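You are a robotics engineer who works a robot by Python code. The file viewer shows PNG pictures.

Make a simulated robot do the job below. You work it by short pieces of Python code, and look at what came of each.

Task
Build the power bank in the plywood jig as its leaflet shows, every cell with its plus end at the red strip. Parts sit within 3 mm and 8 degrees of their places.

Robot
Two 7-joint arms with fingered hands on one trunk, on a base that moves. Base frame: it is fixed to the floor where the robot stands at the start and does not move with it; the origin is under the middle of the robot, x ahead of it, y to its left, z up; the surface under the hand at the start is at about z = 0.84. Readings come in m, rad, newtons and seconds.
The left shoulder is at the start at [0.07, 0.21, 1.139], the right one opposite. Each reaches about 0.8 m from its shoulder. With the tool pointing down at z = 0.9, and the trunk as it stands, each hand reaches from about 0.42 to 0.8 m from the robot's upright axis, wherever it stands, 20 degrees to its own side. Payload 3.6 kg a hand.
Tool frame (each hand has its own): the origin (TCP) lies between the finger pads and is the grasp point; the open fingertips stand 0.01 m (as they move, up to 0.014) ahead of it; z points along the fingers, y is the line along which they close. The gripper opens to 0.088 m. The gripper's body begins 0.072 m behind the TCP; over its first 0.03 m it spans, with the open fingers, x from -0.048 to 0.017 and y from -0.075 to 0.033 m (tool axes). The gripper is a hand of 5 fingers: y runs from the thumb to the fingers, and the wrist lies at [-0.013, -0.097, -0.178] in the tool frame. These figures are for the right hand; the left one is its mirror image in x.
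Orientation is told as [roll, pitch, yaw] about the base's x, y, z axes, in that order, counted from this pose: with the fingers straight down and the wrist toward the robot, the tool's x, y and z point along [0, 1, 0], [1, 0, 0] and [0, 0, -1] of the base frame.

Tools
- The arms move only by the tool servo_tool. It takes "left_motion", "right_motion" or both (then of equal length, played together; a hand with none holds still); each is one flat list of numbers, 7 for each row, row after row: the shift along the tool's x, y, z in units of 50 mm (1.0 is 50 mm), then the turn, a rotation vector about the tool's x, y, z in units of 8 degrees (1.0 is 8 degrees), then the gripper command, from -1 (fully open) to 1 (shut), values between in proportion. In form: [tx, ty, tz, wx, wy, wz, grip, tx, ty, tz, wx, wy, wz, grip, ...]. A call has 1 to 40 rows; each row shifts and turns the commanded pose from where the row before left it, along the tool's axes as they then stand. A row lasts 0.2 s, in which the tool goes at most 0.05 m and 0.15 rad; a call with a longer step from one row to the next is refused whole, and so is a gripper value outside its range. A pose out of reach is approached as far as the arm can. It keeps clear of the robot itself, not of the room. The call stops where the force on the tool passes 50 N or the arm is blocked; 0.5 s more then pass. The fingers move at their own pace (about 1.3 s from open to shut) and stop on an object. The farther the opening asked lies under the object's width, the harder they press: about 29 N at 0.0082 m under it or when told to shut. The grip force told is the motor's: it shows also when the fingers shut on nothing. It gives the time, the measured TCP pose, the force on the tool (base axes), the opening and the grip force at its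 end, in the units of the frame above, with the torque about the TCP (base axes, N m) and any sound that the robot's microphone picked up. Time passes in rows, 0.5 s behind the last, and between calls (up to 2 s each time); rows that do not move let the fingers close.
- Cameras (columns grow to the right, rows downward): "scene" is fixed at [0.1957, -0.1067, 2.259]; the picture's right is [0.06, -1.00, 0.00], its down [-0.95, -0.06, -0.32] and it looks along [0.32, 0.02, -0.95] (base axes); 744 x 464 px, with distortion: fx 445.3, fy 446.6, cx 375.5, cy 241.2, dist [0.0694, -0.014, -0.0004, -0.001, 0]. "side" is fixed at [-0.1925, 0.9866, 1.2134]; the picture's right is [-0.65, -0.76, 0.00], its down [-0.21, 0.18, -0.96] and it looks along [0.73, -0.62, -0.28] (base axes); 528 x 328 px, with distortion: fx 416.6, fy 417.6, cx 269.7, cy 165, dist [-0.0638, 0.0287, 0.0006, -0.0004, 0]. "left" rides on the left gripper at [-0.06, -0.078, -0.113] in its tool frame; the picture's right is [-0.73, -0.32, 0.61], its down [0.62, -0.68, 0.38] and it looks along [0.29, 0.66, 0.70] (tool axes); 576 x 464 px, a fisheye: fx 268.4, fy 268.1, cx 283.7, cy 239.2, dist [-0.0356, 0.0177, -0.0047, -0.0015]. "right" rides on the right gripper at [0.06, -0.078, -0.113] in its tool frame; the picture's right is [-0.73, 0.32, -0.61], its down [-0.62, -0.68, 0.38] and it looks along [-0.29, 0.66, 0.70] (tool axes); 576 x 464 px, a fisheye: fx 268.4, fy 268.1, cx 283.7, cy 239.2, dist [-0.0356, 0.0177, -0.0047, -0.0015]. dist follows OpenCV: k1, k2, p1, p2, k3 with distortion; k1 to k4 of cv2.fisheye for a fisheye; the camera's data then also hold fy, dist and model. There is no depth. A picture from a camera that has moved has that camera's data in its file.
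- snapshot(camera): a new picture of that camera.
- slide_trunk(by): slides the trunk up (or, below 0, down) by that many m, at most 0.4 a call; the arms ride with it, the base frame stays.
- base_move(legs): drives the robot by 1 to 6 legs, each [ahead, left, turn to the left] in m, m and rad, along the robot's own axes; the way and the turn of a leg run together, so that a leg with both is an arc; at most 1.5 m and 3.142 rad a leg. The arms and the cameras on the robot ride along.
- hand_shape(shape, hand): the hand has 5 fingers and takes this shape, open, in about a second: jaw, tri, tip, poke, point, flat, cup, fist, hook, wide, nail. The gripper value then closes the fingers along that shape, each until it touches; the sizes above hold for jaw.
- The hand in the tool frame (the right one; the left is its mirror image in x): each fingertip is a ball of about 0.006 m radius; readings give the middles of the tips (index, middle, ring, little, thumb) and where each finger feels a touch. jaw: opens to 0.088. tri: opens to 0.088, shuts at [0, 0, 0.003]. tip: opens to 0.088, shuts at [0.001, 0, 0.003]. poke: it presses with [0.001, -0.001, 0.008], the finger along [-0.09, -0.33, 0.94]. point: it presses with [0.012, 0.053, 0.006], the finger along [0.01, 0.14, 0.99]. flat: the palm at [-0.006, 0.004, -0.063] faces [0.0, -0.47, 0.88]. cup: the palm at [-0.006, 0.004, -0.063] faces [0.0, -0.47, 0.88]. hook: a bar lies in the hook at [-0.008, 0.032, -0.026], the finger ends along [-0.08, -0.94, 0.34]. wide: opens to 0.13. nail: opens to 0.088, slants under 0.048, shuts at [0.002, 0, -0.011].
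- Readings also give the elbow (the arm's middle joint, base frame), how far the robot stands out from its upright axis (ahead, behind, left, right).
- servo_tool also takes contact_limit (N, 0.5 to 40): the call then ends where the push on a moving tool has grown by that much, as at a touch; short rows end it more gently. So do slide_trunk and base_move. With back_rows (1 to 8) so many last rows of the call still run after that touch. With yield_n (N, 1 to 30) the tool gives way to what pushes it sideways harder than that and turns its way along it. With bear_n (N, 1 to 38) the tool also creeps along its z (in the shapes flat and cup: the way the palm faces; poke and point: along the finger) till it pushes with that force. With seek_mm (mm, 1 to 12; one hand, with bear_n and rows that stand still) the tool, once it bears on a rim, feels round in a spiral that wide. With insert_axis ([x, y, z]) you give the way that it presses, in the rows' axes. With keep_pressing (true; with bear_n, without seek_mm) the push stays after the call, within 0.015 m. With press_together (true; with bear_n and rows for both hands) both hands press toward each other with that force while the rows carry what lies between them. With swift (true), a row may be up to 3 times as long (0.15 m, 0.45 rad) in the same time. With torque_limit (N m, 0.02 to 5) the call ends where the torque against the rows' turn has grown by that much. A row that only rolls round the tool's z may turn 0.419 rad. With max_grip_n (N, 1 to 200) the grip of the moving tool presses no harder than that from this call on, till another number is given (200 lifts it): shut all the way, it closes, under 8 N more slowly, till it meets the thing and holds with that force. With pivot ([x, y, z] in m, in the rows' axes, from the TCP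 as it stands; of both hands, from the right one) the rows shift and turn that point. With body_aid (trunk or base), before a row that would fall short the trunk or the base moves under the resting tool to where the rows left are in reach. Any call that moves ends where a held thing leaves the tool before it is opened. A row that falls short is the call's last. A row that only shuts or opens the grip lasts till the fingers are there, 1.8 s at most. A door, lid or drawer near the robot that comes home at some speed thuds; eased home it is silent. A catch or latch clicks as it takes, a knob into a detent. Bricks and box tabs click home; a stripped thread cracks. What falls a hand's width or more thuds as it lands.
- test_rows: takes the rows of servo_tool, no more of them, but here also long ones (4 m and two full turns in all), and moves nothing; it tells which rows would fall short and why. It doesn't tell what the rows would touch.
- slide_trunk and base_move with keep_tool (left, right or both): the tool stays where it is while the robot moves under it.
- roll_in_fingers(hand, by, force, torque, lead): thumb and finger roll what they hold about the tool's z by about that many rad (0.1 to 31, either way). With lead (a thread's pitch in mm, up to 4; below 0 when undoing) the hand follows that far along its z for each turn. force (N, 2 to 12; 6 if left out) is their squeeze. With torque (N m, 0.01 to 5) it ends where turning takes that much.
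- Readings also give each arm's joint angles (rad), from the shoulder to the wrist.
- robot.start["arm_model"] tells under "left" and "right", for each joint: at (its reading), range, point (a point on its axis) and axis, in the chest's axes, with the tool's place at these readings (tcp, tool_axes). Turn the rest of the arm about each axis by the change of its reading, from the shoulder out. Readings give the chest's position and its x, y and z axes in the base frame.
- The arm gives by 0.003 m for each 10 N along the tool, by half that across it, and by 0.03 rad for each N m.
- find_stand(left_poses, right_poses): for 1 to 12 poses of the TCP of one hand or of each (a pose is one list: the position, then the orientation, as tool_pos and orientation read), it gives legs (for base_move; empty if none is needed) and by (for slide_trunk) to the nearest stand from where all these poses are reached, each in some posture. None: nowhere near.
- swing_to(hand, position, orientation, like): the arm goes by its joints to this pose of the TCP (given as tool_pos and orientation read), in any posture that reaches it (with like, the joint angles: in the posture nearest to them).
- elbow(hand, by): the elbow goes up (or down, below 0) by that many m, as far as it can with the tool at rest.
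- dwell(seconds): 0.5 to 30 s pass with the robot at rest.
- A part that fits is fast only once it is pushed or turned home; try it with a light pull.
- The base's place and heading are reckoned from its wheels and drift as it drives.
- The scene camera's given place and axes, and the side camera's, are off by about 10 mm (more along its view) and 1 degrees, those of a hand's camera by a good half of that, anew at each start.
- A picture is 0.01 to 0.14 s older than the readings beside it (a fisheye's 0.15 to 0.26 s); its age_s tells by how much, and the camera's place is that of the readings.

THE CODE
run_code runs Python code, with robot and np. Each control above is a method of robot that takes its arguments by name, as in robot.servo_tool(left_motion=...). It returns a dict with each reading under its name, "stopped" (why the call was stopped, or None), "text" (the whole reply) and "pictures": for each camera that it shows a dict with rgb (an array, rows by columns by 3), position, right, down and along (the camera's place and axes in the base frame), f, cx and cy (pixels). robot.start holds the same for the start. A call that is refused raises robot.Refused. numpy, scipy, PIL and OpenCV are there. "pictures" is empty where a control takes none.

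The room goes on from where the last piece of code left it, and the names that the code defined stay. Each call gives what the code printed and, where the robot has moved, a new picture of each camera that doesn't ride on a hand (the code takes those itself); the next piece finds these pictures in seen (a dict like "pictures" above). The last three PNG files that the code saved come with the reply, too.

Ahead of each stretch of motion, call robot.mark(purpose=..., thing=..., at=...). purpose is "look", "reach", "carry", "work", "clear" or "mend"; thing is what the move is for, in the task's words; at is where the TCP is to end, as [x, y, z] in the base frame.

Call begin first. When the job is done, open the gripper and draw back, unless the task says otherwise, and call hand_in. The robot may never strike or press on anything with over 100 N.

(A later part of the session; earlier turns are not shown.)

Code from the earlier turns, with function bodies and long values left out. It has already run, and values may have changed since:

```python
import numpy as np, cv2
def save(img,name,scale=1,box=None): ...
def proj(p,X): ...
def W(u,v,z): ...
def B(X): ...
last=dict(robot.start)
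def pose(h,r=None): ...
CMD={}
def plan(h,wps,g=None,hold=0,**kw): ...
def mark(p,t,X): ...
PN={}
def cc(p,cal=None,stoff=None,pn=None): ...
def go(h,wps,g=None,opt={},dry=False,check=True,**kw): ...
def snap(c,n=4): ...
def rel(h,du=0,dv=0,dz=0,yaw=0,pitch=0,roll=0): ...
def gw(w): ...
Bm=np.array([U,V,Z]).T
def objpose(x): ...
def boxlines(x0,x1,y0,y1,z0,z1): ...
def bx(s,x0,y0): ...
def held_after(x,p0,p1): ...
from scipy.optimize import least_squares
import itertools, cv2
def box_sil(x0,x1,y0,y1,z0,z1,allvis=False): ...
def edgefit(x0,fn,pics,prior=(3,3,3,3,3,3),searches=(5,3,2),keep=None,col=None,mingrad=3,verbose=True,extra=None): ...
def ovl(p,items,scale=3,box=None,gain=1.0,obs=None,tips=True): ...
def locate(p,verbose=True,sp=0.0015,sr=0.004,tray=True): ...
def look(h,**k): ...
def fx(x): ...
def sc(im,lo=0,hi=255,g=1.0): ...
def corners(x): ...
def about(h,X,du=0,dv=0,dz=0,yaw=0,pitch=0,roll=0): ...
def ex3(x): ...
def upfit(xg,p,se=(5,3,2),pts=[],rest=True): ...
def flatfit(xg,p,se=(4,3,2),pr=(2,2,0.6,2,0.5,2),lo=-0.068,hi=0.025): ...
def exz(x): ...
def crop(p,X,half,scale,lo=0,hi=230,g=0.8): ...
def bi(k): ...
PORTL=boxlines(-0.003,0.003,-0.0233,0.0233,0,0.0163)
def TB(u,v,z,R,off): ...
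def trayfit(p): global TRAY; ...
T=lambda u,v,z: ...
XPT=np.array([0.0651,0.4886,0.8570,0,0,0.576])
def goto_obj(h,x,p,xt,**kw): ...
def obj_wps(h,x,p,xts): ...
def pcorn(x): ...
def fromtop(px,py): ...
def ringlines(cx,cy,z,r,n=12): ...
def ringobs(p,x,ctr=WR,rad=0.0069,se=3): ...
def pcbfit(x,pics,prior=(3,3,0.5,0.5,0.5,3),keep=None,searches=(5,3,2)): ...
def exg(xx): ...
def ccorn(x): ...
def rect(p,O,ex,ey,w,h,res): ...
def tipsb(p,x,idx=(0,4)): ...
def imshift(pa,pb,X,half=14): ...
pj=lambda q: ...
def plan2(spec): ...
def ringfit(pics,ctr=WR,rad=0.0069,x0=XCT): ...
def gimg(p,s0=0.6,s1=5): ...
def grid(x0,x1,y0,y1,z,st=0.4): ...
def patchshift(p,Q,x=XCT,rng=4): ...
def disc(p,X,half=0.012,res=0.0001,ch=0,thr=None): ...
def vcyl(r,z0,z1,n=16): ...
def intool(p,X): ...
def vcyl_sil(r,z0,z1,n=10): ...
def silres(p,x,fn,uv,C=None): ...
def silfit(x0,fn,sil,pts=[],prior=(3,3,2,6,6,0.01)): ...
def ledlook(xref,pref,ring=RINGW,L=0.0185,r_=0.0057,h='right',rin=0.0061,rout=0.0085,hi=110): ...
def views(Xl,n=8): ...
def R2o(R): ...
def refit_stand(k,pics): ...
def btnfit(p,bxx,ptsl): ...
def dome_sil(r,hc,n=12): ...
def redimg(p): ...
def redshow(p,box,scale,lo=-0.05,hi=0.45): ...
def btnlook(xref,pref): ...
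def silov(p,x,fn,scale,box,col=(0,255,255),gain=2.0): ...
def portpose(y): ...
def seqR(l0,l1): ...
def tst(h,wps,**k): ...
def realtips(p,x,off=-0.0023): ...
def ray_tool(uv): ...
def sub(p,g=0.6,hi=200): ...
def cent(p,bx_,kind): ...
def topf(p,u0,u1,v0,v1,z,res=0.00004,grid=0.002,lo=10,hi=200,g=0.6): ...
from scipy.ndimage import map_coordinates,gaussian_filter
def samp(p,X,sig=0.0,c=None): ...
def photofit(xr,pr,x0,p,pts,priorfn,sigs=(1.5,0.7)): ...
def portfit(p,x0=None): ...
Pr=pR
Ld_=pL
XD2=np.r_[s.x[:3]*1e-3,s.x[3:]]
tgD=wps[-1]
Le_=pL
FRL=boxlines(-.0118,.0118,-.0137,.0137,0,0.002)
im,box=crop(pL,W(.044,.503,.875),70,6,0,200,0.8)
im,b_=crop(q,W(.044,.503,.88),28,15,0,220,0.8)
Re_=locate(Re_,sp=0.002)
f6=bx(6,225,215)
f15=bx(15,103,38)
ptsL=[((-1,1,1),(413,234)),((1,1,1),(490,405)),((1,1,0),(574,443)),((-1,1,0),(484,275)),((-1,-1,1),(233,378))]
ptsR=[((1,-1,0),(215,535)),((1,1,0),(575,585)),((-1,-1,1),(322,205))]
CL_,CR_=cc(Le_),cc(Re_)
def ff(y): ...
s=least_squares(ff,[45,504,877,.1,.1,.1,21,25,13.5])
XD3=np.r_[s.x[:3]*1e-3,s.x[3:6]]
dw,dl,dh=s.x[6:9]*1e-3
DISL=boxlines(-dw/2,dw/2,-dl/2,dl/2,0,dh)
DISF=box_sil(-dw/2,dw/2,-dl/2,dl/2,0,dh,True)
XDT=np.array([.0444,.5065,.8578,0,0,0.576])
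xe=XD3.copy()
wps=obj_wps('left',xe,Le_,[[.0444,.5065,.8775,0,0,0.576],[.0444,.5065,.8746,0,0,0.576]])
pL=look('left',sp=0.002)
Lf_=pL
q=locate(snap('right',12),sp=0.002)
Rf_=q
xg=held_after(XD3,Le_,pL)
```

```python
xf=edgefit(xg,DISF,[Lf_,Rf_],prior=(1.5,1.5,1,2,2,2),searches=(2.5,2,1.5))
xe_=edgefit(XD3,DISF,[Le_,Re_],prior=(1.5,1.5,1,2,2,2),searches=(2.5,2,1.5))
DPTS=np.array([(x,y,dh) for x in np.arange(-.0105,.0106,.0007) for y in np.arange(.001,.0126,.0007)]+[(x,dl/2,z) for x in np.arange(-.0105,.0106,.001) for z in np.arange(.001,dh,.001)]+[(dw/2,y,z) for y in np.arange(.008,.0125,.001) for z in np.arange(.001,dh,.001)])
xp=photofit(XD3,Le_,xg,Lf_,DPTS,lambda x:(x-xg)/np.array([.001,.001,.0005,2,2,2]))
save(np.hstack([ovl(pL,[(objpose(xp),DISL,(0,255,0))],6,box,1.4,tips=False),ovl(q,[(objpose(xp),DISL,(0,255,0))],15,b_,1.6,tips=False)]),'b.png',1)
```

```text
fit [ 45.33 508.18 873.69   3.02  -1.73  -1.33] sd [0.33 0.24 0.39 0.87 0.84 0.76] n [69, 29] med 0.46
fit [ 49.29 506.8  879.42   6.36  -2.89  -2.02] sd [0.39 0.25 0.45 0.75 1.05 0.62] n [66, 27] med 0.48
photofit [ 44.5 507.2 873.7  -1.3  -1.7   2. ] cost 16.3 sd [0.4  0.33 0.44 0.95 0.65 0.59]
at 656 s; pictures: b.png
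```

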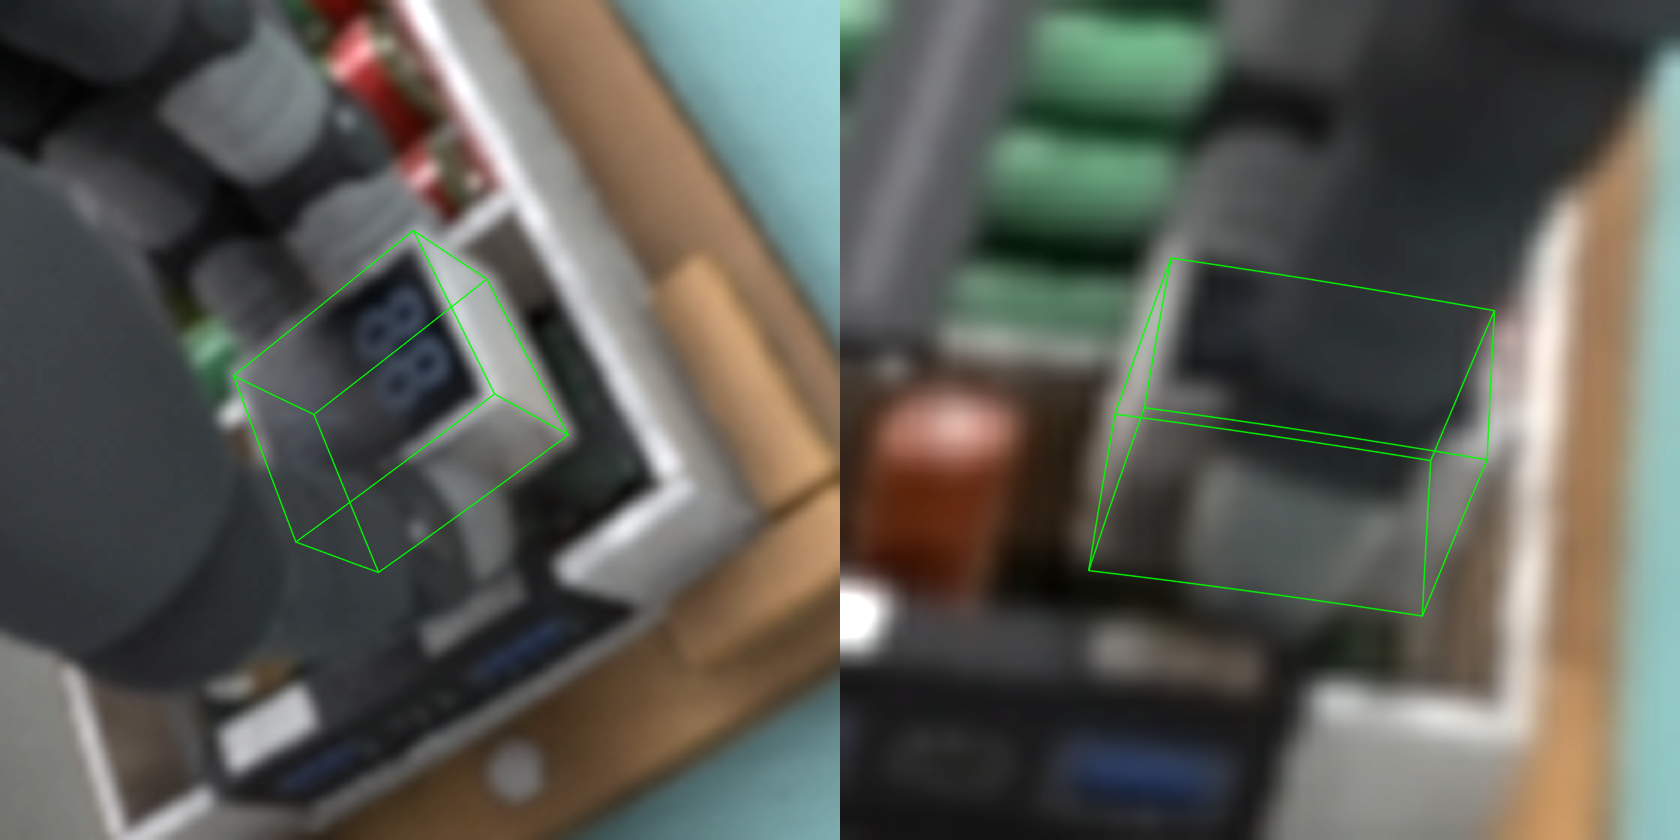

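```python
r=go('left',[rel('left',-0.0002,-0.0009,0.0014)],nmin=2,hold=1)
pL=look('left',sp=0.002);Lg_=pL
xg=held_after(xp,Lf_,pL);xp2=photofit(XD3,Le_,xg,Lg_,DPTS,lambda x:(x-xg)/np.array([.001,.001,.0005,2,2,2]))
print(last['left_touch'])
```

```text
left uvz [ 43.3 508.1 884.9] rpy [-0.9  0.6 90.7] F [-0.5 -0.2 -0.7] w 0.0187 gf 3.4 q [2.234, -0.166, -2.51, 1.915, 2.117, -1.155, 3.016]
{'time_s': 656.6, "left joints allow a turn about the tool's z of": [2.618, 0.0], 'stops so far': '1, the hardest at 60 N'} {'left_touch': [[-0.0078, 0.0103, 0.0028], [0.0068, 0.0114, 0.0026], None, None, [0.0, -0.011, 0.0025]]}
  err mm [-0.3  2.2  0. ] deg [ 0.11 -0.17  0.04]
no matches
left 454 pts 0 ridge 65 med 0.06 corr [ 0.1 -2.9 -1.8] [-0.13 -0.02 -0.18] sd [0.4 0.4 0.9] tool [ 43.3 505.3 883.2] [90.78  0.8  -0.86]
photofit [ 44.1 506.7 873.9  -1.6  -2.2   2.2] cost 14.5 sd [0.4  0.33 0.44 0.95 0.66 0.6 ]
[[-0.0078, 0.0103, 0.0028], [0.0068, 0.0114, 0.0026], None, None, [0.0, -0.011, 0.0025]]
at 657 s; pictures: scene, side
```

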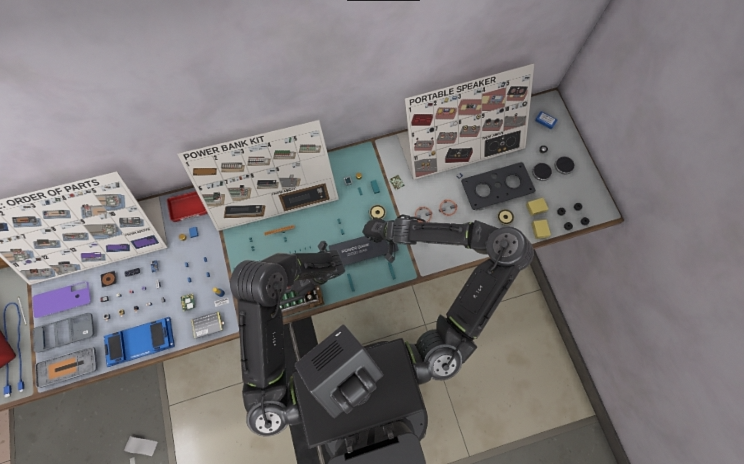

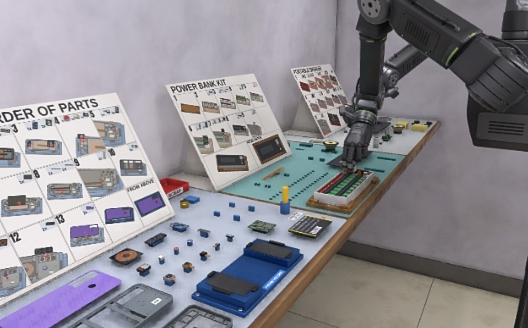

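```python
r=go('left',[rel('left',0,0,0.001)],g=gw(0.0265),gspan=(0.3,1),nmin=2,hold=2)
pL=look('left',sp=0.002);Lh_=pL
q=locate(snap('right',12),sp=0.002);Rh_=q
im,box=crop(pL,W(.044,.506,.868),55,7,0,200,0.7);print(box)
save(np.hstack([im,ovl(pL,[(objpose(XDT),DISL,(0,255,0)),(objpose(XPT),PORTL,(255,255,0))],7,box,1.6,tips=False)]),'a.png',1)
save(np.hstack([crop(q,W(.044,.503,.88),28,15,0,220,0.8)[0],ovl(q,[(objpose(XDT),DISL,(0,255,0))],15,b_,1.6,tips=False)]),'b.png',1)
```

```text
left uvz [ 43.9 507.4 884.5] rpy [-0.7  0.7 90.7] F [ 1.4 -0.4  0.5] w 0.0251 gf 0.1 q [2.236, -0.164, -2.51, 1.915, 2.117, -1.157, 3.014]
{'time_s': 658.2, "left joints allow a turn about the tool's z of": [2.618, 0.0], 'stops so far': '1, the hardest at 60 N'} {'left_mean force': [-0.17, -0.21, -0.28], 'right_mean force': [0.12, 0.47, 0.0]}
  err mm [ 0.3  1.4 -1.4] deg [-0.06 -0.23  0.03]
left 455 pts 1 ridge 66 med 0.07 corr [ 1.3 -1.5 -1. ] [-0.18 -0.2  -0.13] sd [0.4 0.3 0.8] tool [ 42.9 505.  885. ] [90.75  0.82 -0.93]
right 456 pts 104 ridge 23 med 0.23 corr [ 1.5 -1.6  0.7] [-0.   -0.07  0.04] sd [0.2 0.2 0.3] tool [284.8 574.2 923.7] [45.04 -0.02  0.4 ]
(np.int64(248), np.int64(234), np.int64(358), np.int64(344))
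at 658 s; pictures: scene, side, a.png, b.png
```

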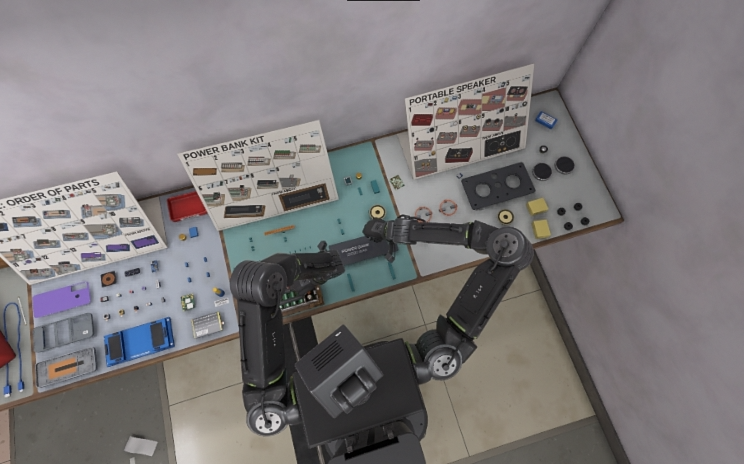

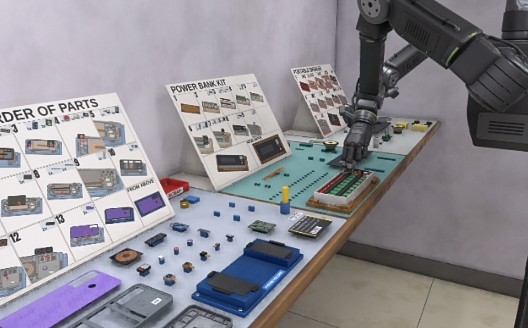

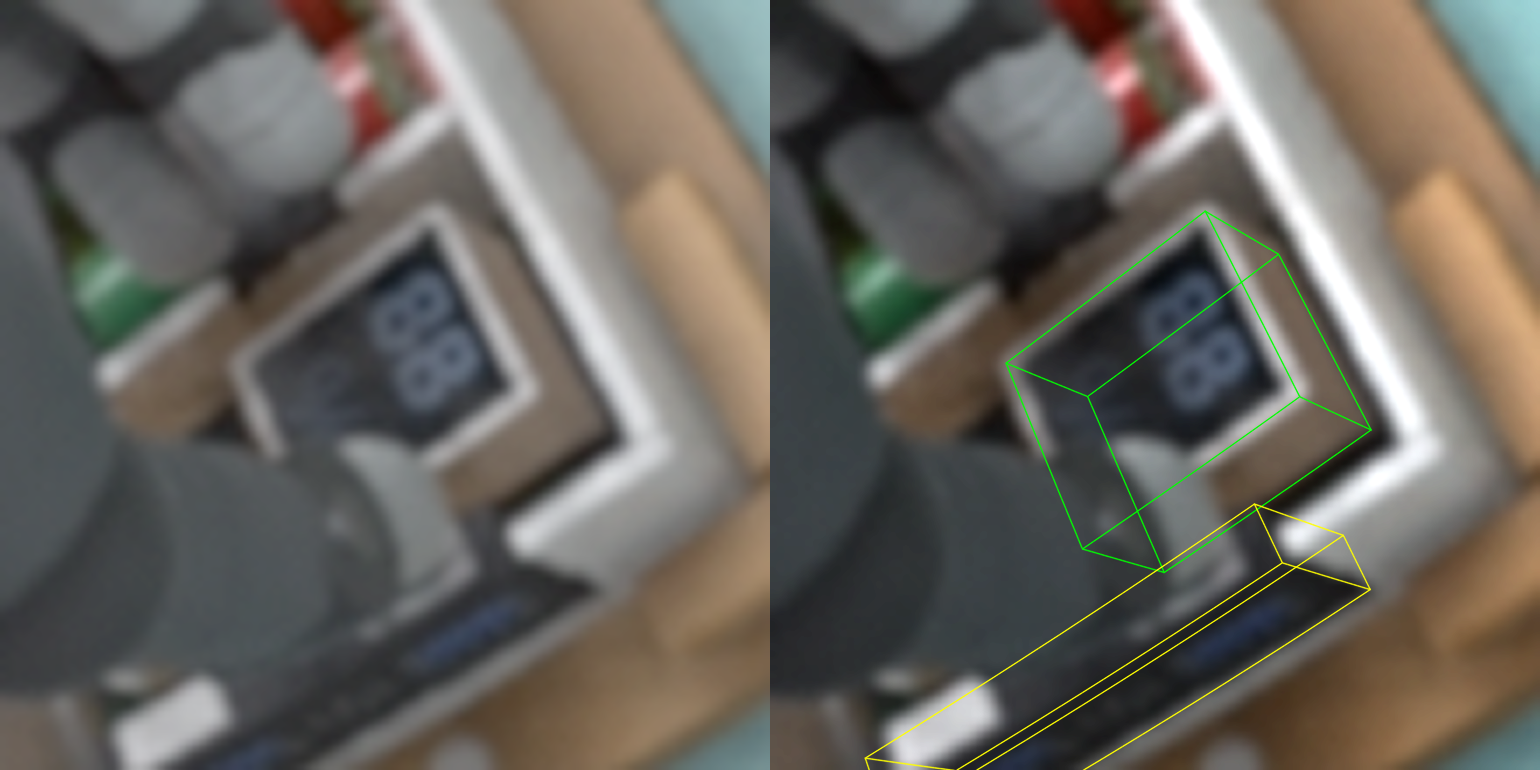

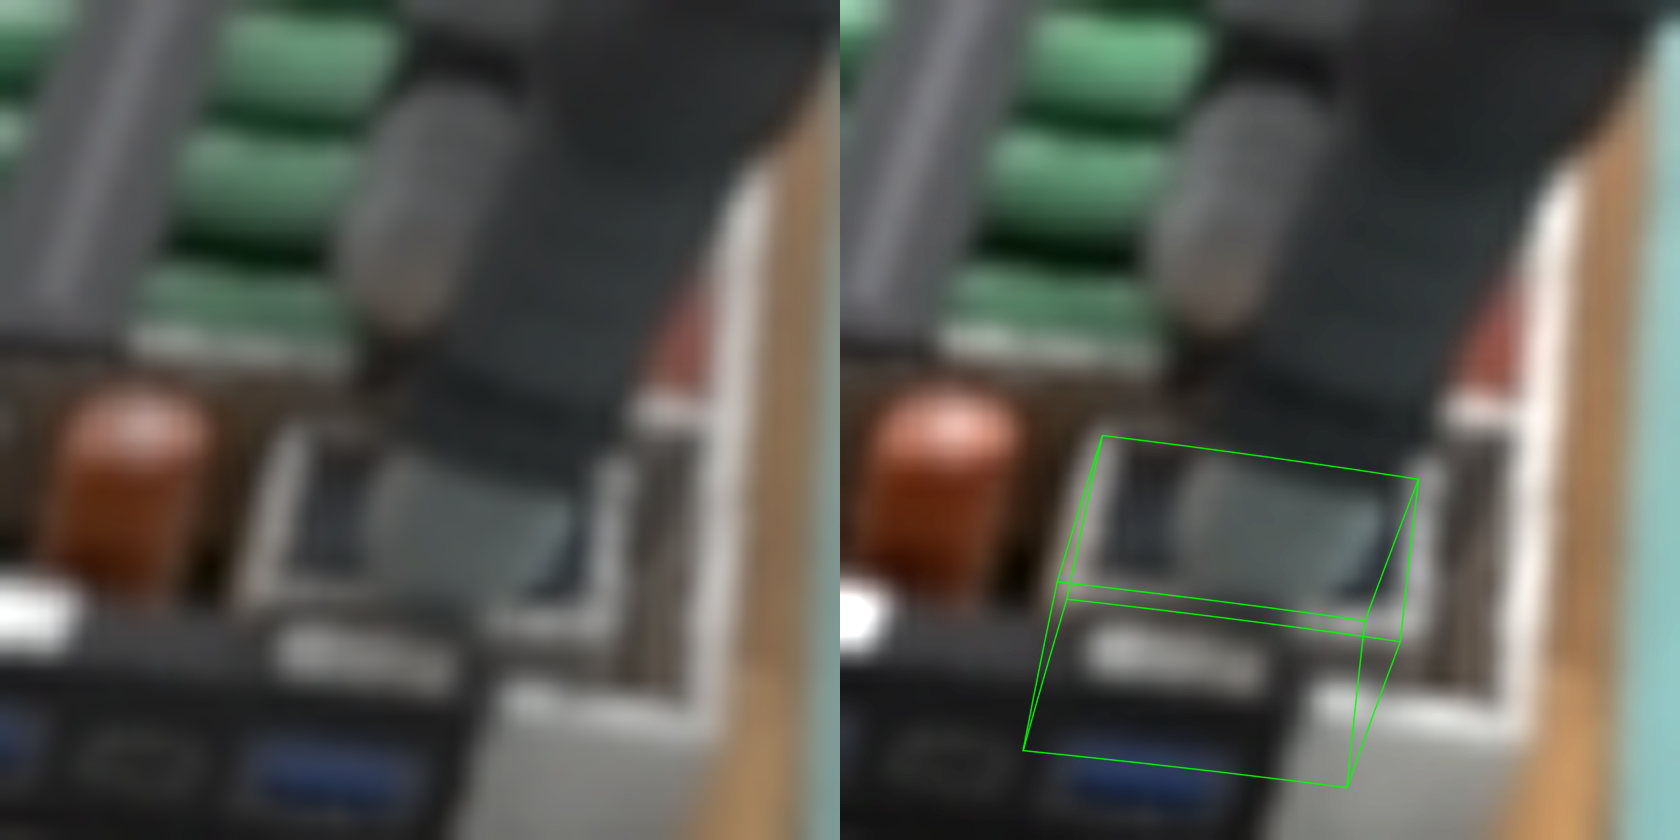

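```python
mark('work','display',rel('left',0,0,-0.006)[0])
r=go('left',[rel('left',0,0.001,0.001)],g=1.0,nmin=3,opt=dict(max_grip_n=5))
print(r['left_fingertips'])
r=go('left',[rel('left',0,0,-0.012)],step=0.0015,opt=dict(contact_limit=11))
pL=look('left',sp=0.002);Li_=pL
q=locate(snap('right',12),sp=0.002);Ri_=q
print(tipsb(pL,XDT,(0,1,4)))
im,box=crop(pL,W(.044,.506,.868),55,7,0,200,0.7);print(box)
save(np.hstack([im,ovl(pL,[(objpose(XDT),DISL,(0,255,0)),(objpose(XPT),PORTL,(255,255,0))],7,box,1.6,tips=False)]),'a.png',1)
```

```text
left uvz [ 43.3 508.6 886.9] rpy [-0.7  0.7 90.7] F [ 0.8  0.2 -0.5] w 0.0 gf 5.2 q [2.238, -0.162, -2.508, 1.911, 2.119, -1.162, 3.011]
{'time_s': 661.1, "left joints allow a turn about the tool's z of": [2.618, -0.175], 'stops so far': '1, the hardest at 60 N'} {}
  err mm [-0.3  1.6  0. ] deg [-0.06 -0.23  0.03]
[[-0.0074, 0.0027, 0.0033], [0.0067, 0.0033, 0.0031], [0.0211, -0.0052, -0.051], [0.0301, -0.0073, -0.0552], [-0.0003, -0.0028, 0.0017]]
STOPPED stopped in row 9 (left hand): the force on the tool changed by as much as was asked; the commanded pose now lies on the row's line, as far along as the tool got
left uvz [ 42.7 507.5 880.9] rpy [-0.7  0.6 90.8] F [-0.1 -0.3  3.8] w 0.0 gf 5.0 q [2.229, -0.182, -2.527, 1.906, 2.124, -1.14, 3.011]
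{'time_s': 663.5, "left joints allow a turn about the tool's z of": [2.618, 0.0], 'heard': 'snap, pop', 'stops so far': '1, the hardest at 60 N', 'stopped in row 9 (left hand)': "the force on the tool changed by as much as was asked; the commanded pose now lies on the row's line, as far along as the tool got"} {}
  err mm [-0.9  0.5  6. ] deg [-0.06 -0.12  0.15]
left 457 pts 1 ridge 63 med 0.07 corr [ 1.1 -1.7 -1. ] [-0.21 -0.19 -0.18] sd [0.4 0.3 0.8] tool [ 42.7 506.  880.5] [90.84  0.85 -0.88]
right 458 pts 103 ridge 22 med 0.24 corr [ 1.6 -1.7  0.3] [ 0.01 -0.06  0.04] sd [0.2 0.2 0.3] tool [284.7 574.2 923.2] [45.04 -0.02  0.41]
[array([-4.3,  7. , 19.5]), array([-3.5, -7.1, 19. ]), array([ 2.3,  0.4, 21. ])]
(np.int64(243), np.int64(233), np.int64(353), np.int64(343))
at 664 s; pictures: scene, side, a.png
```

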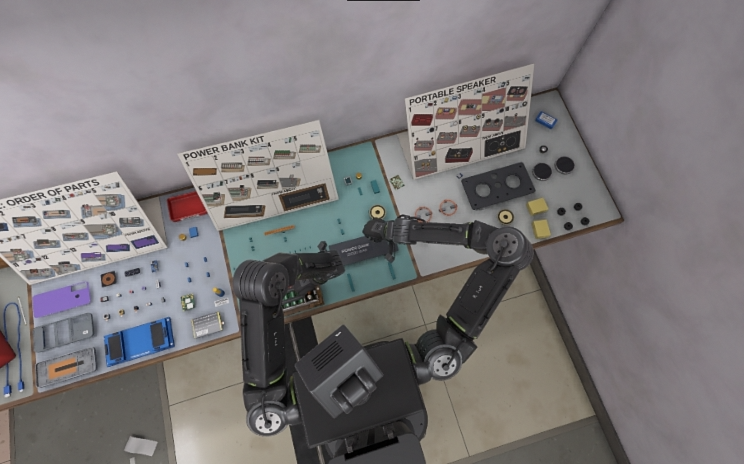

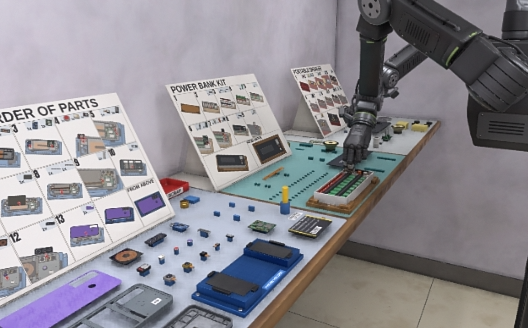

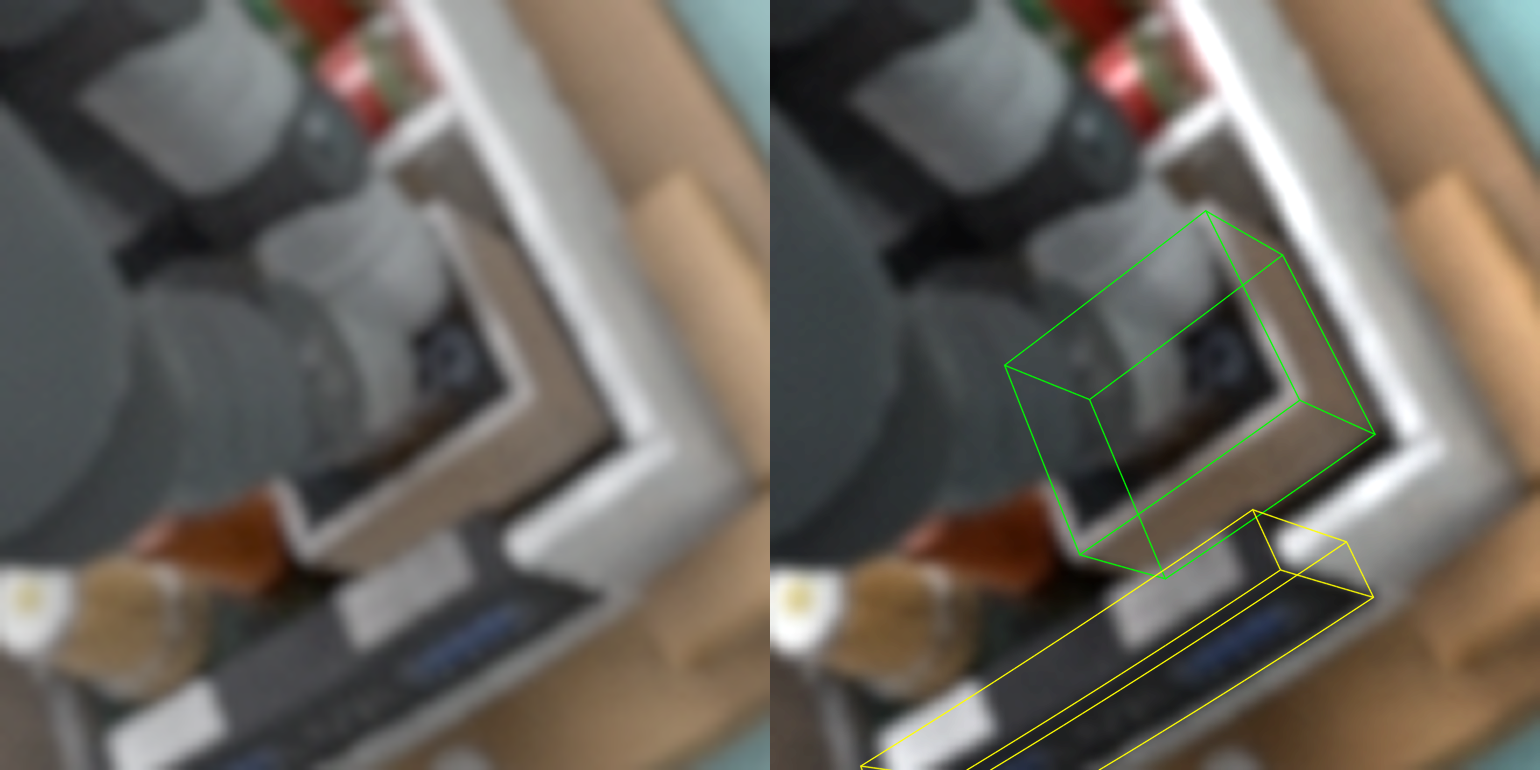

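```python
print(r['text'][:300]);print([l for l in r['text'].split('\n') if 'heard' in l])
bb=(50,0,175,125)
def g_(p):return p['f32'][bb[1]:bb[3],bb[0]:bb[2]]
A,Bq=g_(Rh_),g_(Ri_)
# align on the jig
sh,_=cv2.phaseCorrelate(A.mean(2)[80:,:].astype(np.float64),Bq.mean(2)[80:,:].astype(np.float64));print(sh)
M=np.float32([[1,0,-sh[0]],[0,1,-sh[1]]]);B2=cv2.warpAffine(Bq,M,Bq.shape[1::-1],flags=cv2.INTER_CUBIC)
D=np.clip(128+3*(B2*A.mean()/B2.mean()-A),0,255).astype(np.uint8)
up=lambda im:cv2.resize(np.clip(im,0,255).astype(np.uint8),None,fx=5,fy=5,interpolation=cv2.INTER_CUBIC)
save(np.hstack([up(A*1.2),up(B2*1.2),up(D)]),'a.png',1)
save(sc(Li_['rgb'],0,220,0.75),'l.png',2)
```

```text
time_s: 663.5
left_tool_pos: [0.4915, 0.1335, 0.8809]
left_orientation: [-0.012, 0.01, 1.934]
left_ft_force: [-0.3, 0.0, 3.8]
left_wrist_torque: [0.04, 0.0, 0.01]
left_width: 0.0
left_finger_force: 5.0
left_shape: tri
left_fingertips: [[-0.0074, 0.0027, 0.0033], [0.0067, 0.0019, 0.0036], [0.0206, -0
['heard: snap, pop']
(0.5966136950193146, 0.2787679014582416)
at 664 s; pictures: a.png, l.png
```

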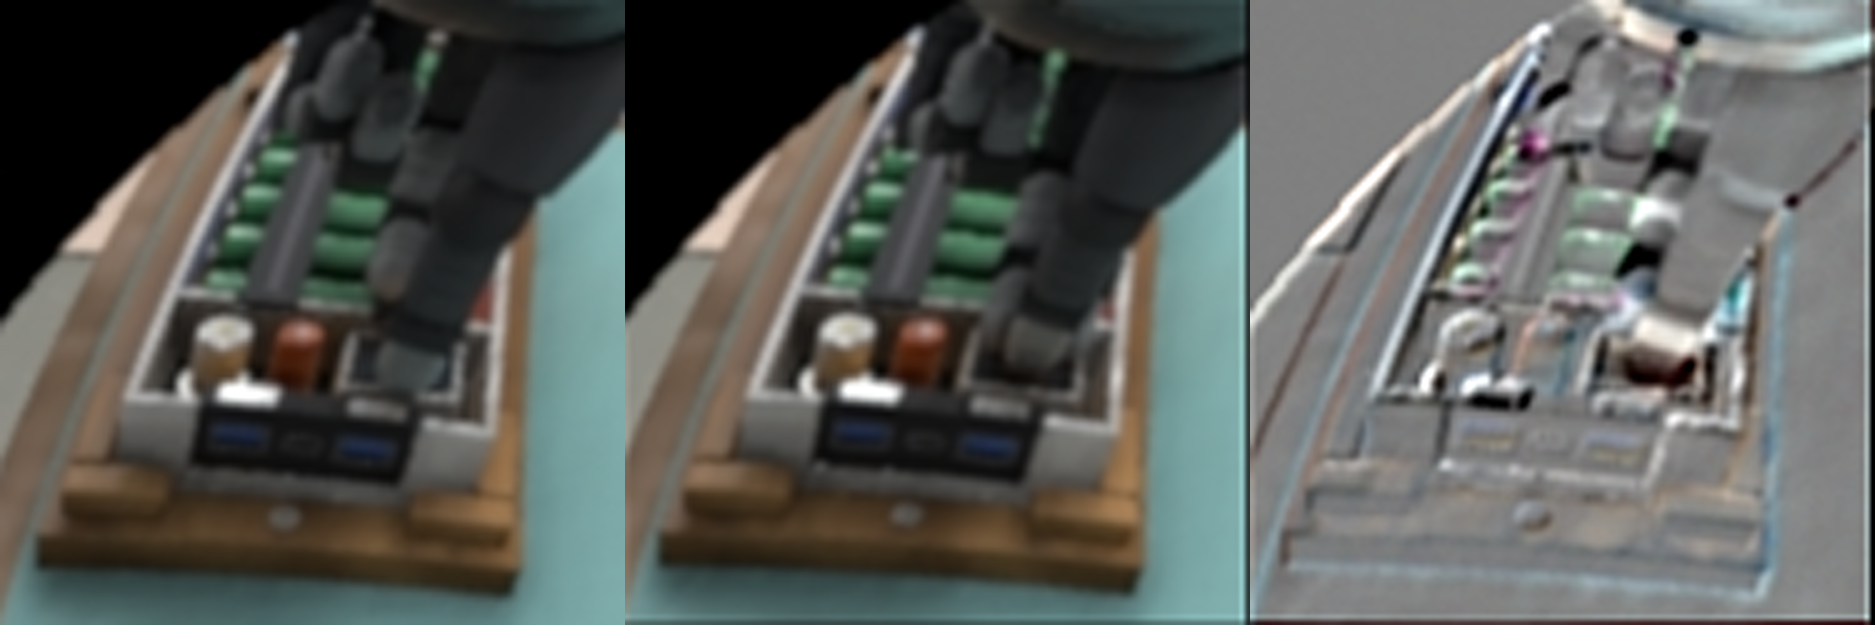

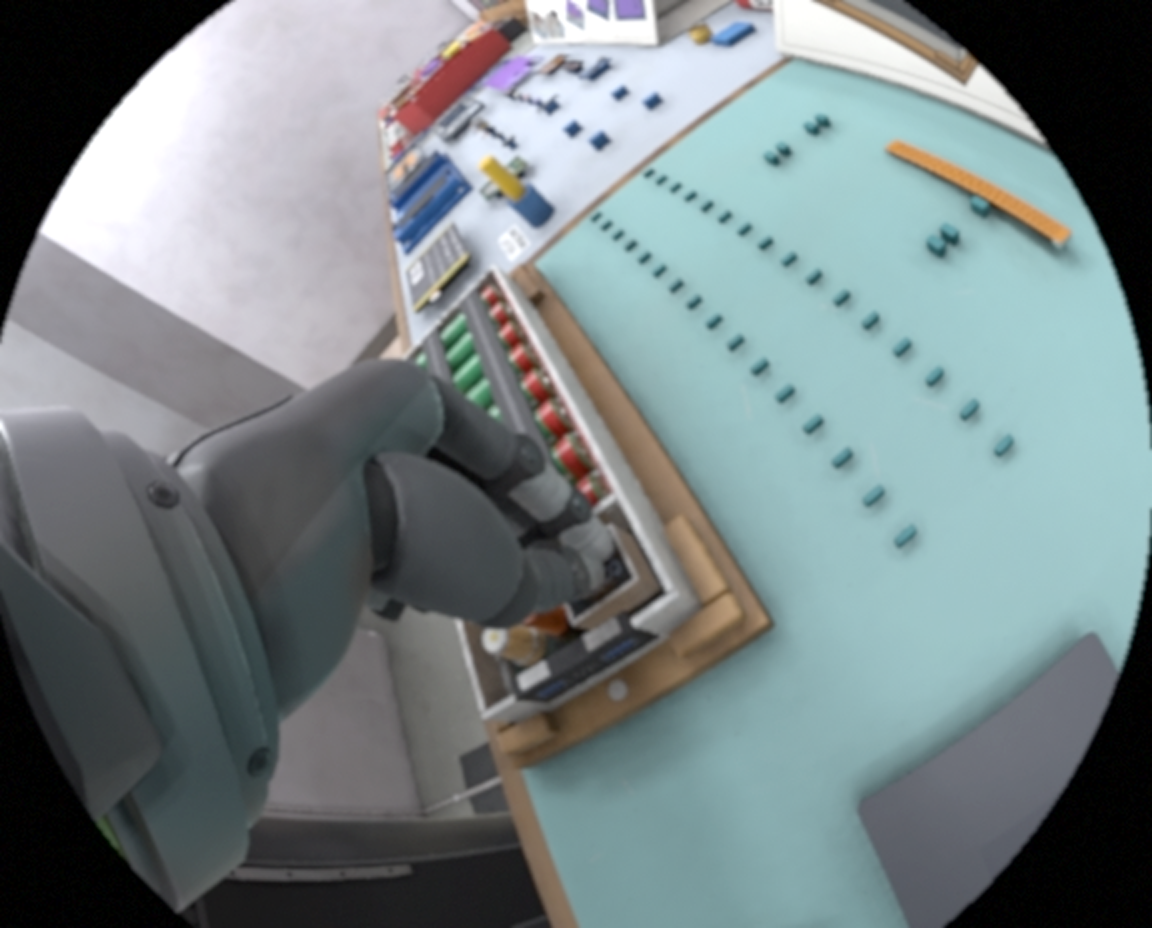

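```python
def pshift(pa,pb,X,h):
    c=np.ravel(proj(cc(pa),X));x0,y0=np.round(c).astype(int)
    A=np.sqrt(pa['f32']);Bq=np.sqrt(pb['f32']);yy,xx=np.mgrid[y0-h:y0+h+1,x0-h:x0+h+1]
    a=A[yy,xx];a=(a-a.mean())/a.std()
    def f(d):
        b=np.stack([map_coordinates(Bq[...,k],[yy+d[1],xx+d[0]],order=3,mode='nearest') for k in range(3)],-1);return ((b-b.mean())/b.std()-a).ravel()
    s=least_squares(f,[0.3,0.2],diff_step=0.05,loss='soft_l1',f_scale=0.2);return np.round(c).astype(int),np.round(s.x,2),round(float(np.std(s.fun)),2)
T={'jig front corner':W(.085,.435,.848),'jig dot':W(.077,.488,.8505),'jig back corner':W(.084,.542,.848),'jig front block':W(.072,.455,.856),'rest1':W(.03,.60,.843),'rest2':W(-.06,.60,.843),'jig front far':W(-.05,.435,.85),
'tray front corner':W(.067,.449,.8737),'tray back corner':W(.066,.528,.8737),'tray divider front':W(.028,.451,.8737),'tray front rim far':W(-.05,.448,.8737),'port tongue f':W(.068,.474,.866),'port tongue b':W(.068,.502,.866),'LED top':W(.0446,.4653,.876),'button top':W(.0444,.4821,.8773),'foam A end':W(.028,.471,.8737),'cell':W(.015,.457,.872),'disp front':W(.044,.494,.8714)}
for k,X in T.items(): print(k.ljust(20),*pshift(Rh_,Ri_,X,5),' ctrl',pshift(Rf_,Rh_,X,5)[1])
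```

```text
jig front corner     [ 56 110] [ 0.02 -0.19] 0.05  ctrl [0.01 0.  ]
jig dot              [105 105] [-0.06 -0.24] 0.12  ctrl [ 0.01 -0.01]
jig back corner      [153 117] [ 0.17 -0.25] 0.04  ctrl [-0.01  0.03]
jig front block      [77 96] [ 0.07 -0.27] 0.06  ctrl [0.07 0.02]
rest1                [196  98] [ 0.22 -0.13] 0.06  ctrl [-0.01  0.01]
rest2                [191  61] [ 0.17 -0.26] 0.03  ctrl [-0.04  0.04]
jig front far        [84 43] [0.01 0.06] 0.04  ctrl [-0.02  0.01]
tray front corner    [75 79] [ 0.14 -0.26] 0.19  ctrl [-0.   -0.01]
tray back corner     [148  86] [ 0.26 -0.21] 0.11  ctrl [-0.06  0.05]
tray divider front   [85 58] [ 0.15 -0.18] 0.11  ctrl [-0.01  0.06]
tray front rim far   [97 28] [ 0.13 -0.29] 0.15  ctrl [-0.08  0.16]
port tongue f        [96 87] [ 0.15 -0.21] 0.14  ctrl [-0.01  0.04]
port tongue b        [122  90] [ 0.4  -0.18] 0.11  ctrl [-0.04  0.02]
LED top              [94 66] [ 0.13 -0.11] 0.1  ctrl [0.02 0.01]
button top           [110  66] [ 0.07 -0.1 ] 0.14  ctrl [0.   0.04]
foam A end           [102  60] [ 0.07 -0.11] 0.14  ctrl [ 0.07 -0.  ]
cell                 [92 54] [ 0.13 -0.26] 0.17  ctrl [-0.01  0.06]
disp front           [119  72] [-0.15  0.35] 0.39  ctrl [-0.8  -0.85]
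at 664 s; pictures: none, as the robot has not moved
```

```python
def press(h,dz=0.0007,fmax=10,nmax=8,d=None):
    for k in range(nmax):
        P,R=CMD[h];st=(np.array([0,0,-dz]) if d is None else d)
        rows,poses,g1=plan(h,[(P+st,R)],nmin=1,hold=2)
        r=robot.servo_tool(**{h+'_motion':rows});last.update({k_:v for k_,v in r.items() if k_ not in('pictures','text')});CMD[h]=poses[-1]
        F=B(np.array(r.get(h+'_mean force',r[h+'_ft_force'])))
        print(k,np.round(B(pose(h)[0])*1000,1),'F',np.round(F,1),'heard',r.get('heard'),'stop',r['stopped'],'touch',r.get(h+'_touch'))
        if r.get('heard') or r['stopped'] or F[2]>fmax:break
    return r
mark('mend','display',CMD['left'][0]-W(0,0,0.002))
r=press('left',0.0008,8.5,5)
```

```text
0 [ 42.7 507.5 880.9] F [-0.7  0.1  3.6] heard None stop None touch [[-0.0038, 0.0023, 0.006], None, None, None, None]
1 [ 42.8 507.5 880.7] F [-0.8  0.5  6. ] heard None stop None touch [[-0.0041, 0.0034, 0.0064], None, None, None, None]
2 [ 42.8 507.6 880.6] F [-0.3  0.2  8.7] heard None stop None touch [[-0.0037, 0.0033, 0.0075], None, None, None, None]
at 666 s; pictures: scene, side
```

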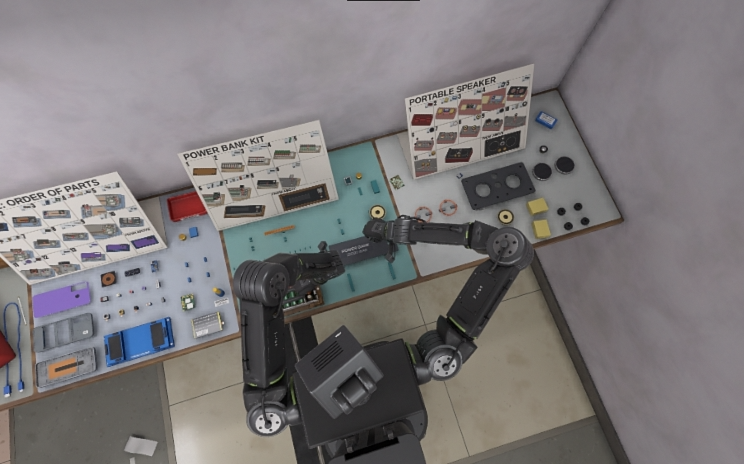

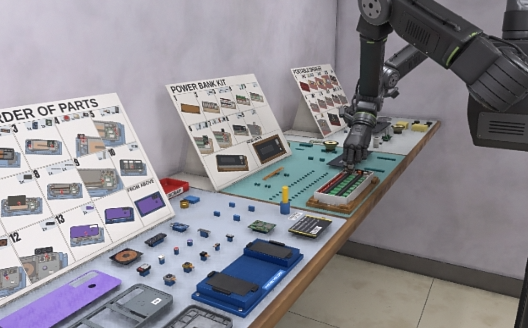

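```python
q=snap('right',12);PN[q['id']]=PN[Ri_['id']].copy();Rj_=q
for k,X in T.items(): print(k.ljust(20),*pshift(Ri_,Rj_,X,5)[1:])
r=press('left',0.0005,12,4)
```

```text
jig front corner     [0.17 0.26] 0.07
jig dot              [0.32 0.44] 0.12
jig back corner      [0.04 0.36] 0.05
jig front block      [0.2  0.36] 0.1
rest1                [0.11 0.29] 0.06
rest2                [-0.05  0.38] 0.04
jig front far        [0.15 0.53] 0.11
tray front corner    [0.21 0.41] 0.1
tray back corner     [0.17 0.41] 0.12
tray divider front   [0.14 0.35] 0.11
tray front rim far   [0.12 0.43] 0.22
port tongue f        [0.18 0.39] 0.16
port tongue b        [0.07 0.39] 0.13
LED top              [0.05 0.49] 0.14
button top           [0.21 0.55] 0.12
foam A end           [0.03 0.51] 0.19
cell                 [0.19 0.45] 0.17
disp front           [0.05 0.53] 0.16
0 [ 42.9 507.5 880.6] F [-1.3 -0.3  9.5] heard None stop None touch [[-0.0042, 0.0034, 0.0071], None, None, None, None]
1 [ 42.9 507.5 880.6] F [-1.5 -0.2  9.4] heard None stop None touch [[-0.0034, 0.0034, 0.0071], None, None, None, None]
2 [ 42.8 507.6 880.5] F [-1.5 -0.  11.8] heard None stop None touch [[-0.0038, 0.0038, 0.0076], None, None, None, None]
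3 [ 42.8 507.6 880.5] F [-0.9  0.  12.3] heard None stop None touch [[-0.0039, 0.0029, 0.0083], None, None, None, None]
at 668 s; pictures: scene, side
```

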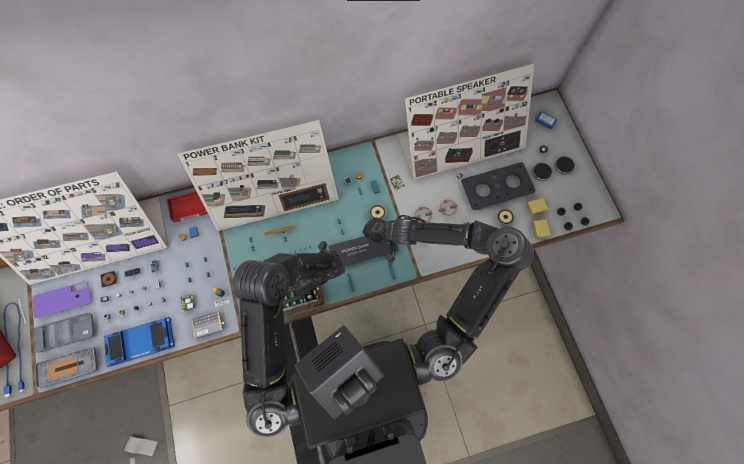

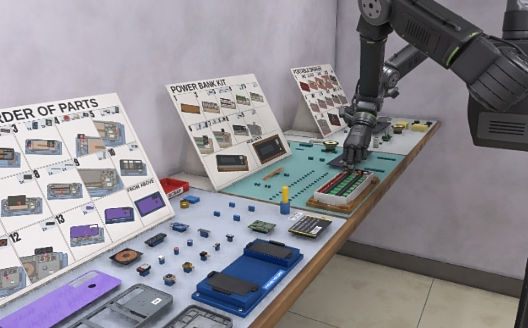

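```python
def step(h,d,hold=2):
    P,R=CMD[h];rows,poses,g1=plan(h,[(P+d,R)],nmin=max(1,int(np.ceil(np.linalg.norm(d)/0.001))),hold=hold,ease=False)
    r=robot.servo_tool(**{h+'_motion':rows});last.update({k_:v for k_,v in r.items() if k_ not in('pictures','text')});CMD[h]=poses[-1]
    F=B(np.array(r.get(h+'_mean force',r[h+'_ft_force'])))
    print(np.round(B(pose(h)[0])*1000,1),'F',np.round(F,1),'heard',r.get('heard'),'stop',r['stopped'],'touch',r.get(h+'_touch'));return r
mark('look','circuit board',CMD['left'][0]+W(0,0,0.004))
r=step('left',W(0,0,0.0034));print(r['left_fingertips'])
Ra_=snap('right',16);PN[Ra_['id']]=PN[Ri_['id']].copy();La_=look('left',sp=0.002)
```

```text
[ 43.  507.6 880.8] F [-0.8 -0.1  5.3] heard None stop None touch [[-0.0043, 0.0034, 0.007], None, None, None, None]
[[-0.0069, 0.0027, 0.0029], [0.007, 0.0016, 0.0029], [0.0206, -0.0038, -0.0537], [0.0312, -0.0052, -0.0579], [-0.0008, -0.0039, 0.0018]]
left 461 pts 1 ridge 62 med 0.06 corr [ 1.2 -1.7 -0.9] [-0.2  -0.2  -0.18] sd [0.4 0.3 0.8] tool [ 43.1 506.1 880.4] [90.85  0.84 -0.9 ]
at 670 s; pictures: scene, side
```

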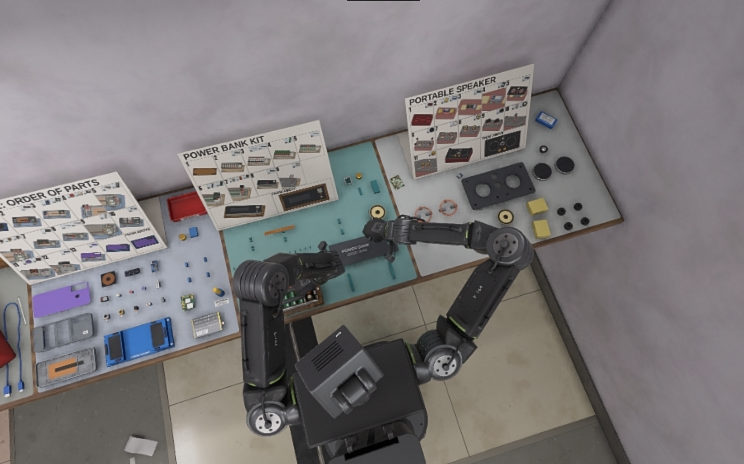

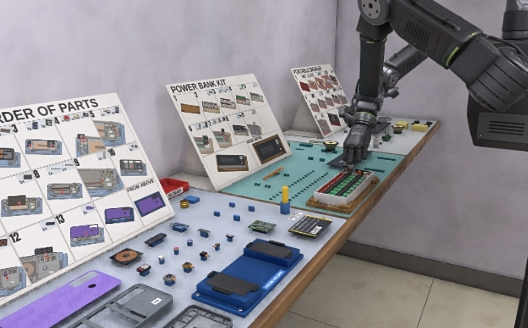

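```python
r=step('left',W(0,0,0.0009))
r=step('left',W(0,-0.0025,0))
Rb_=snap('right',16);PN[Rb_['id']]=PN[Ri_['id']].copy();Lb2_=look('left',sp=0.002)
T['disp back']=W(.046,.5185,.8714)
for k,X in T.items(): print(k.ljust(20),*pshift(Ra_,Rb_,X,4)[1:])
TL={'jig dot':W(.077,.488,.8505),'jig back corner':W(.084,.542,.848),'tray back corner':W(.066,.528,.8737),'divider back':W(.028,.525,.8737),'port tongue b':W(.068,.502,.866),'LED top':W(.0446,.4653,.876),'disp BR':W(.0545,.5185,.8714),'disp FR':W(.0545,.4945,.8714)}
for k,X in TL.items():
    c,d,e=pshift(La_,Lb2_,X,5);print(k.ljust(18),d,'resid',np.round(d-(np.ravel(proj(cc(Lb2_),X))-np.ravel(proj(cc(La_),X))),2),e)
```

```text
[ 43.2 507.5 881. ] F [-1.1 -0.4  3.2] heard None stop None touch None
[ 44.5 506.4 880.4] F [-0.4  1.9  3.9] heard None stop None touch [[-0.0035, 0.0028, 0.0068], None, None, None, None]
left 463 pts 2 ridge 65 med 0.06 corr [-0.1 -1.9  0. ] [-0.17 -0.16 -0.09] sd [0.4 0.3 0.7] tool [ 43.5 504.8 880.4] [90.83  0.84 -0.99]
jig front corner     [-0.08 -0.04] 0.04
jig dot              [-0.33 -0.06] 0.15
jig back corner      [-0.06 -0.09] 0.04
jig front block      [-0.32 -0.11] 0.06
rest1                [-0.35 -0.23] 0.04
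rest2                [-0.07 -0.08] 0.03
jig front far        [-0.19 -0.14] 0.06
tray front corner    [-0.3  -0.09] 0.12
tray back corner     [-0.3  -0.22] 0.12
tray divider front   [-0.12 -0.15] 0.07
tray front rim far   [-0.24 -0.16] 0.29
port tongue f        [-0.21 -0.1 ] 0.07
port tongue b        [-0.13 -0.12] 0.08
LED top              [-0.3  -0.05] 0.08
button top           [-0.24 -0.13] 0.09
foam A end           [-0.09 -0.11] 0.26
cell                 [-0.03 -0.14] 0.1
disp front           [-0.37  0.19] 0.2
disp back            [-0.43 -0.26] 0.3
jig dot            [ 1.69 -0.9 ] resid [0.41 0.42] 0.13
jig back corner    [ 1.35 -1.73] resid [-0.11 -0.07] 0.07
tray back corner   [ 1.58 -1.81] resid [-0.03  0.  ] 0.18
divider back       [ 1.37 -1.65] resid [ 0.02 -0.03] 0.14
port tongue b      [-0.37 -0.53] resid [-1.79  1.01] 0.19
LED top            [ 0.99 -0.38] resid [-0.09  0.96] 0.22
disp BR            [ 1.2  -1.69] resid [-0.27 -0.01] 0.1
disp FR            [ 1.37 -1.47] resid [0.04 0.05] 0.13
at 672 s; pictures: scene, side
```

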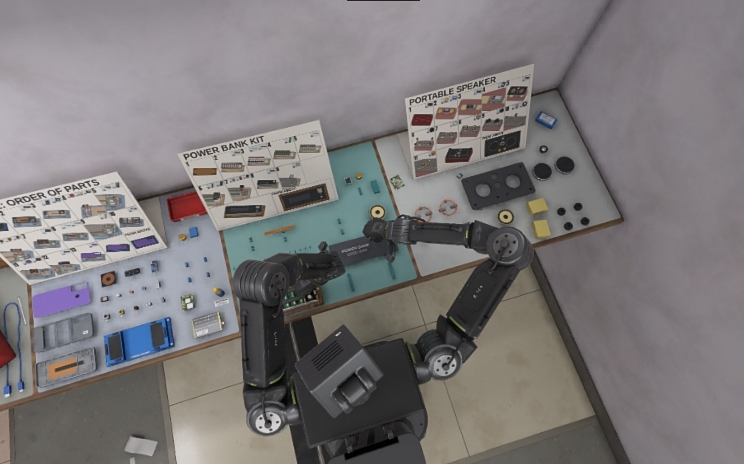

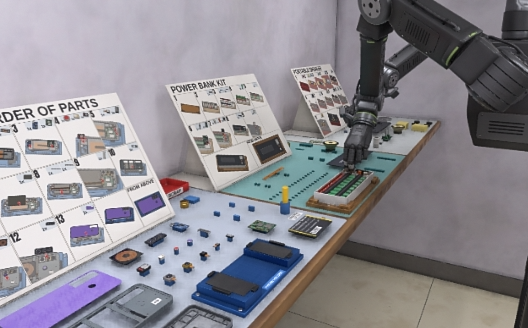

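```python
r=step('left',W(0,-0.0025,0.0003));print(r['left_fingertips'])
Rc_=snap('right',16);PN[Rc_['id']]=PN[Ri_['id']].copy();Lc2_=look('left',sp=0.002)
for k,X in T.items(): print(k.ljust(20),*pshift(Ra_,Rc_,X,4)[1:])
def topd(pa,pb,u0,u1,v0,v1,z):
    a=topf(pa,u0,u1,v0,v1,z,res=0.0001,grid=0,lo=0,hi=220,g=0.7);b=topf(pb,u0,u1,v0,v1,z,res=0.0001,grid=0,lo=0,hi=220,g=0.7)
    return np.hstack([a,b,np.clip(128+2.5*(b.astype(float)-a),0,255).astype(np.uint8)])
save(topd(La_,Lc2_,.02,.075,.445,.535,.873),'a.png',1)
```

```text
[ 43.2 503.5 880.7] F [-0.2  0.6  2.2] heard None stop None touch None
[[-0.0069, 0.0027, 0.0029], [0.007, 0.0016, 0.0029], [0.0206, -0.0038, -0.0537], [0.0312, -0.0052, -0.0579], [-0.0008, -0.0039, 0.0018]]
left 465 pts 1 ridge 68 med 0.06 corr [ 0.9 -1.2 -0.8] [-0.15 -0.16 -0.13] sd [0.4 0.3 0.8] tool [ 43.6 503.  880.8] [90.75  0.96 -0.95]
jig front corner     [-0.07 -0.01] 0.04
jig dot              [-0.16 -0.07] 0.11
jig back corner      [-0.04 -0.09] 0.04
jig front block      [-0.32 -0.13] 0.06
rest1                [-0.34 -0.23] 0.04
rest2                [ 0.  -0.1] 0.03
jig front far        [-0.03 -0.24] 0.07
tray front corner    [-0.19 -0.1 ] 0.14
tray back corner     [-0.2  -0.24] 0.13
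tray divider front   [-0.05 -0.15] 0.08
tray front rim far   [-1.19  1.53] 0.57
port tongue f        [-0.15 -0.11] 0.07
port tongue b        [-0.02 -0.11] 0.08
LED top              [-0.59 -0.2 ] 0.16
button top           [-0.5  -0.19] 0.12
foam A end           [-0.1 -0.1] 0.32
cell                 [ 0.02 -0.14] 0.1
disp front           [-0.67  0.26] 0.36
disp back            [-1.13 -0.32] 0.6
at 673 s; pictures: scene, side, a.png
```

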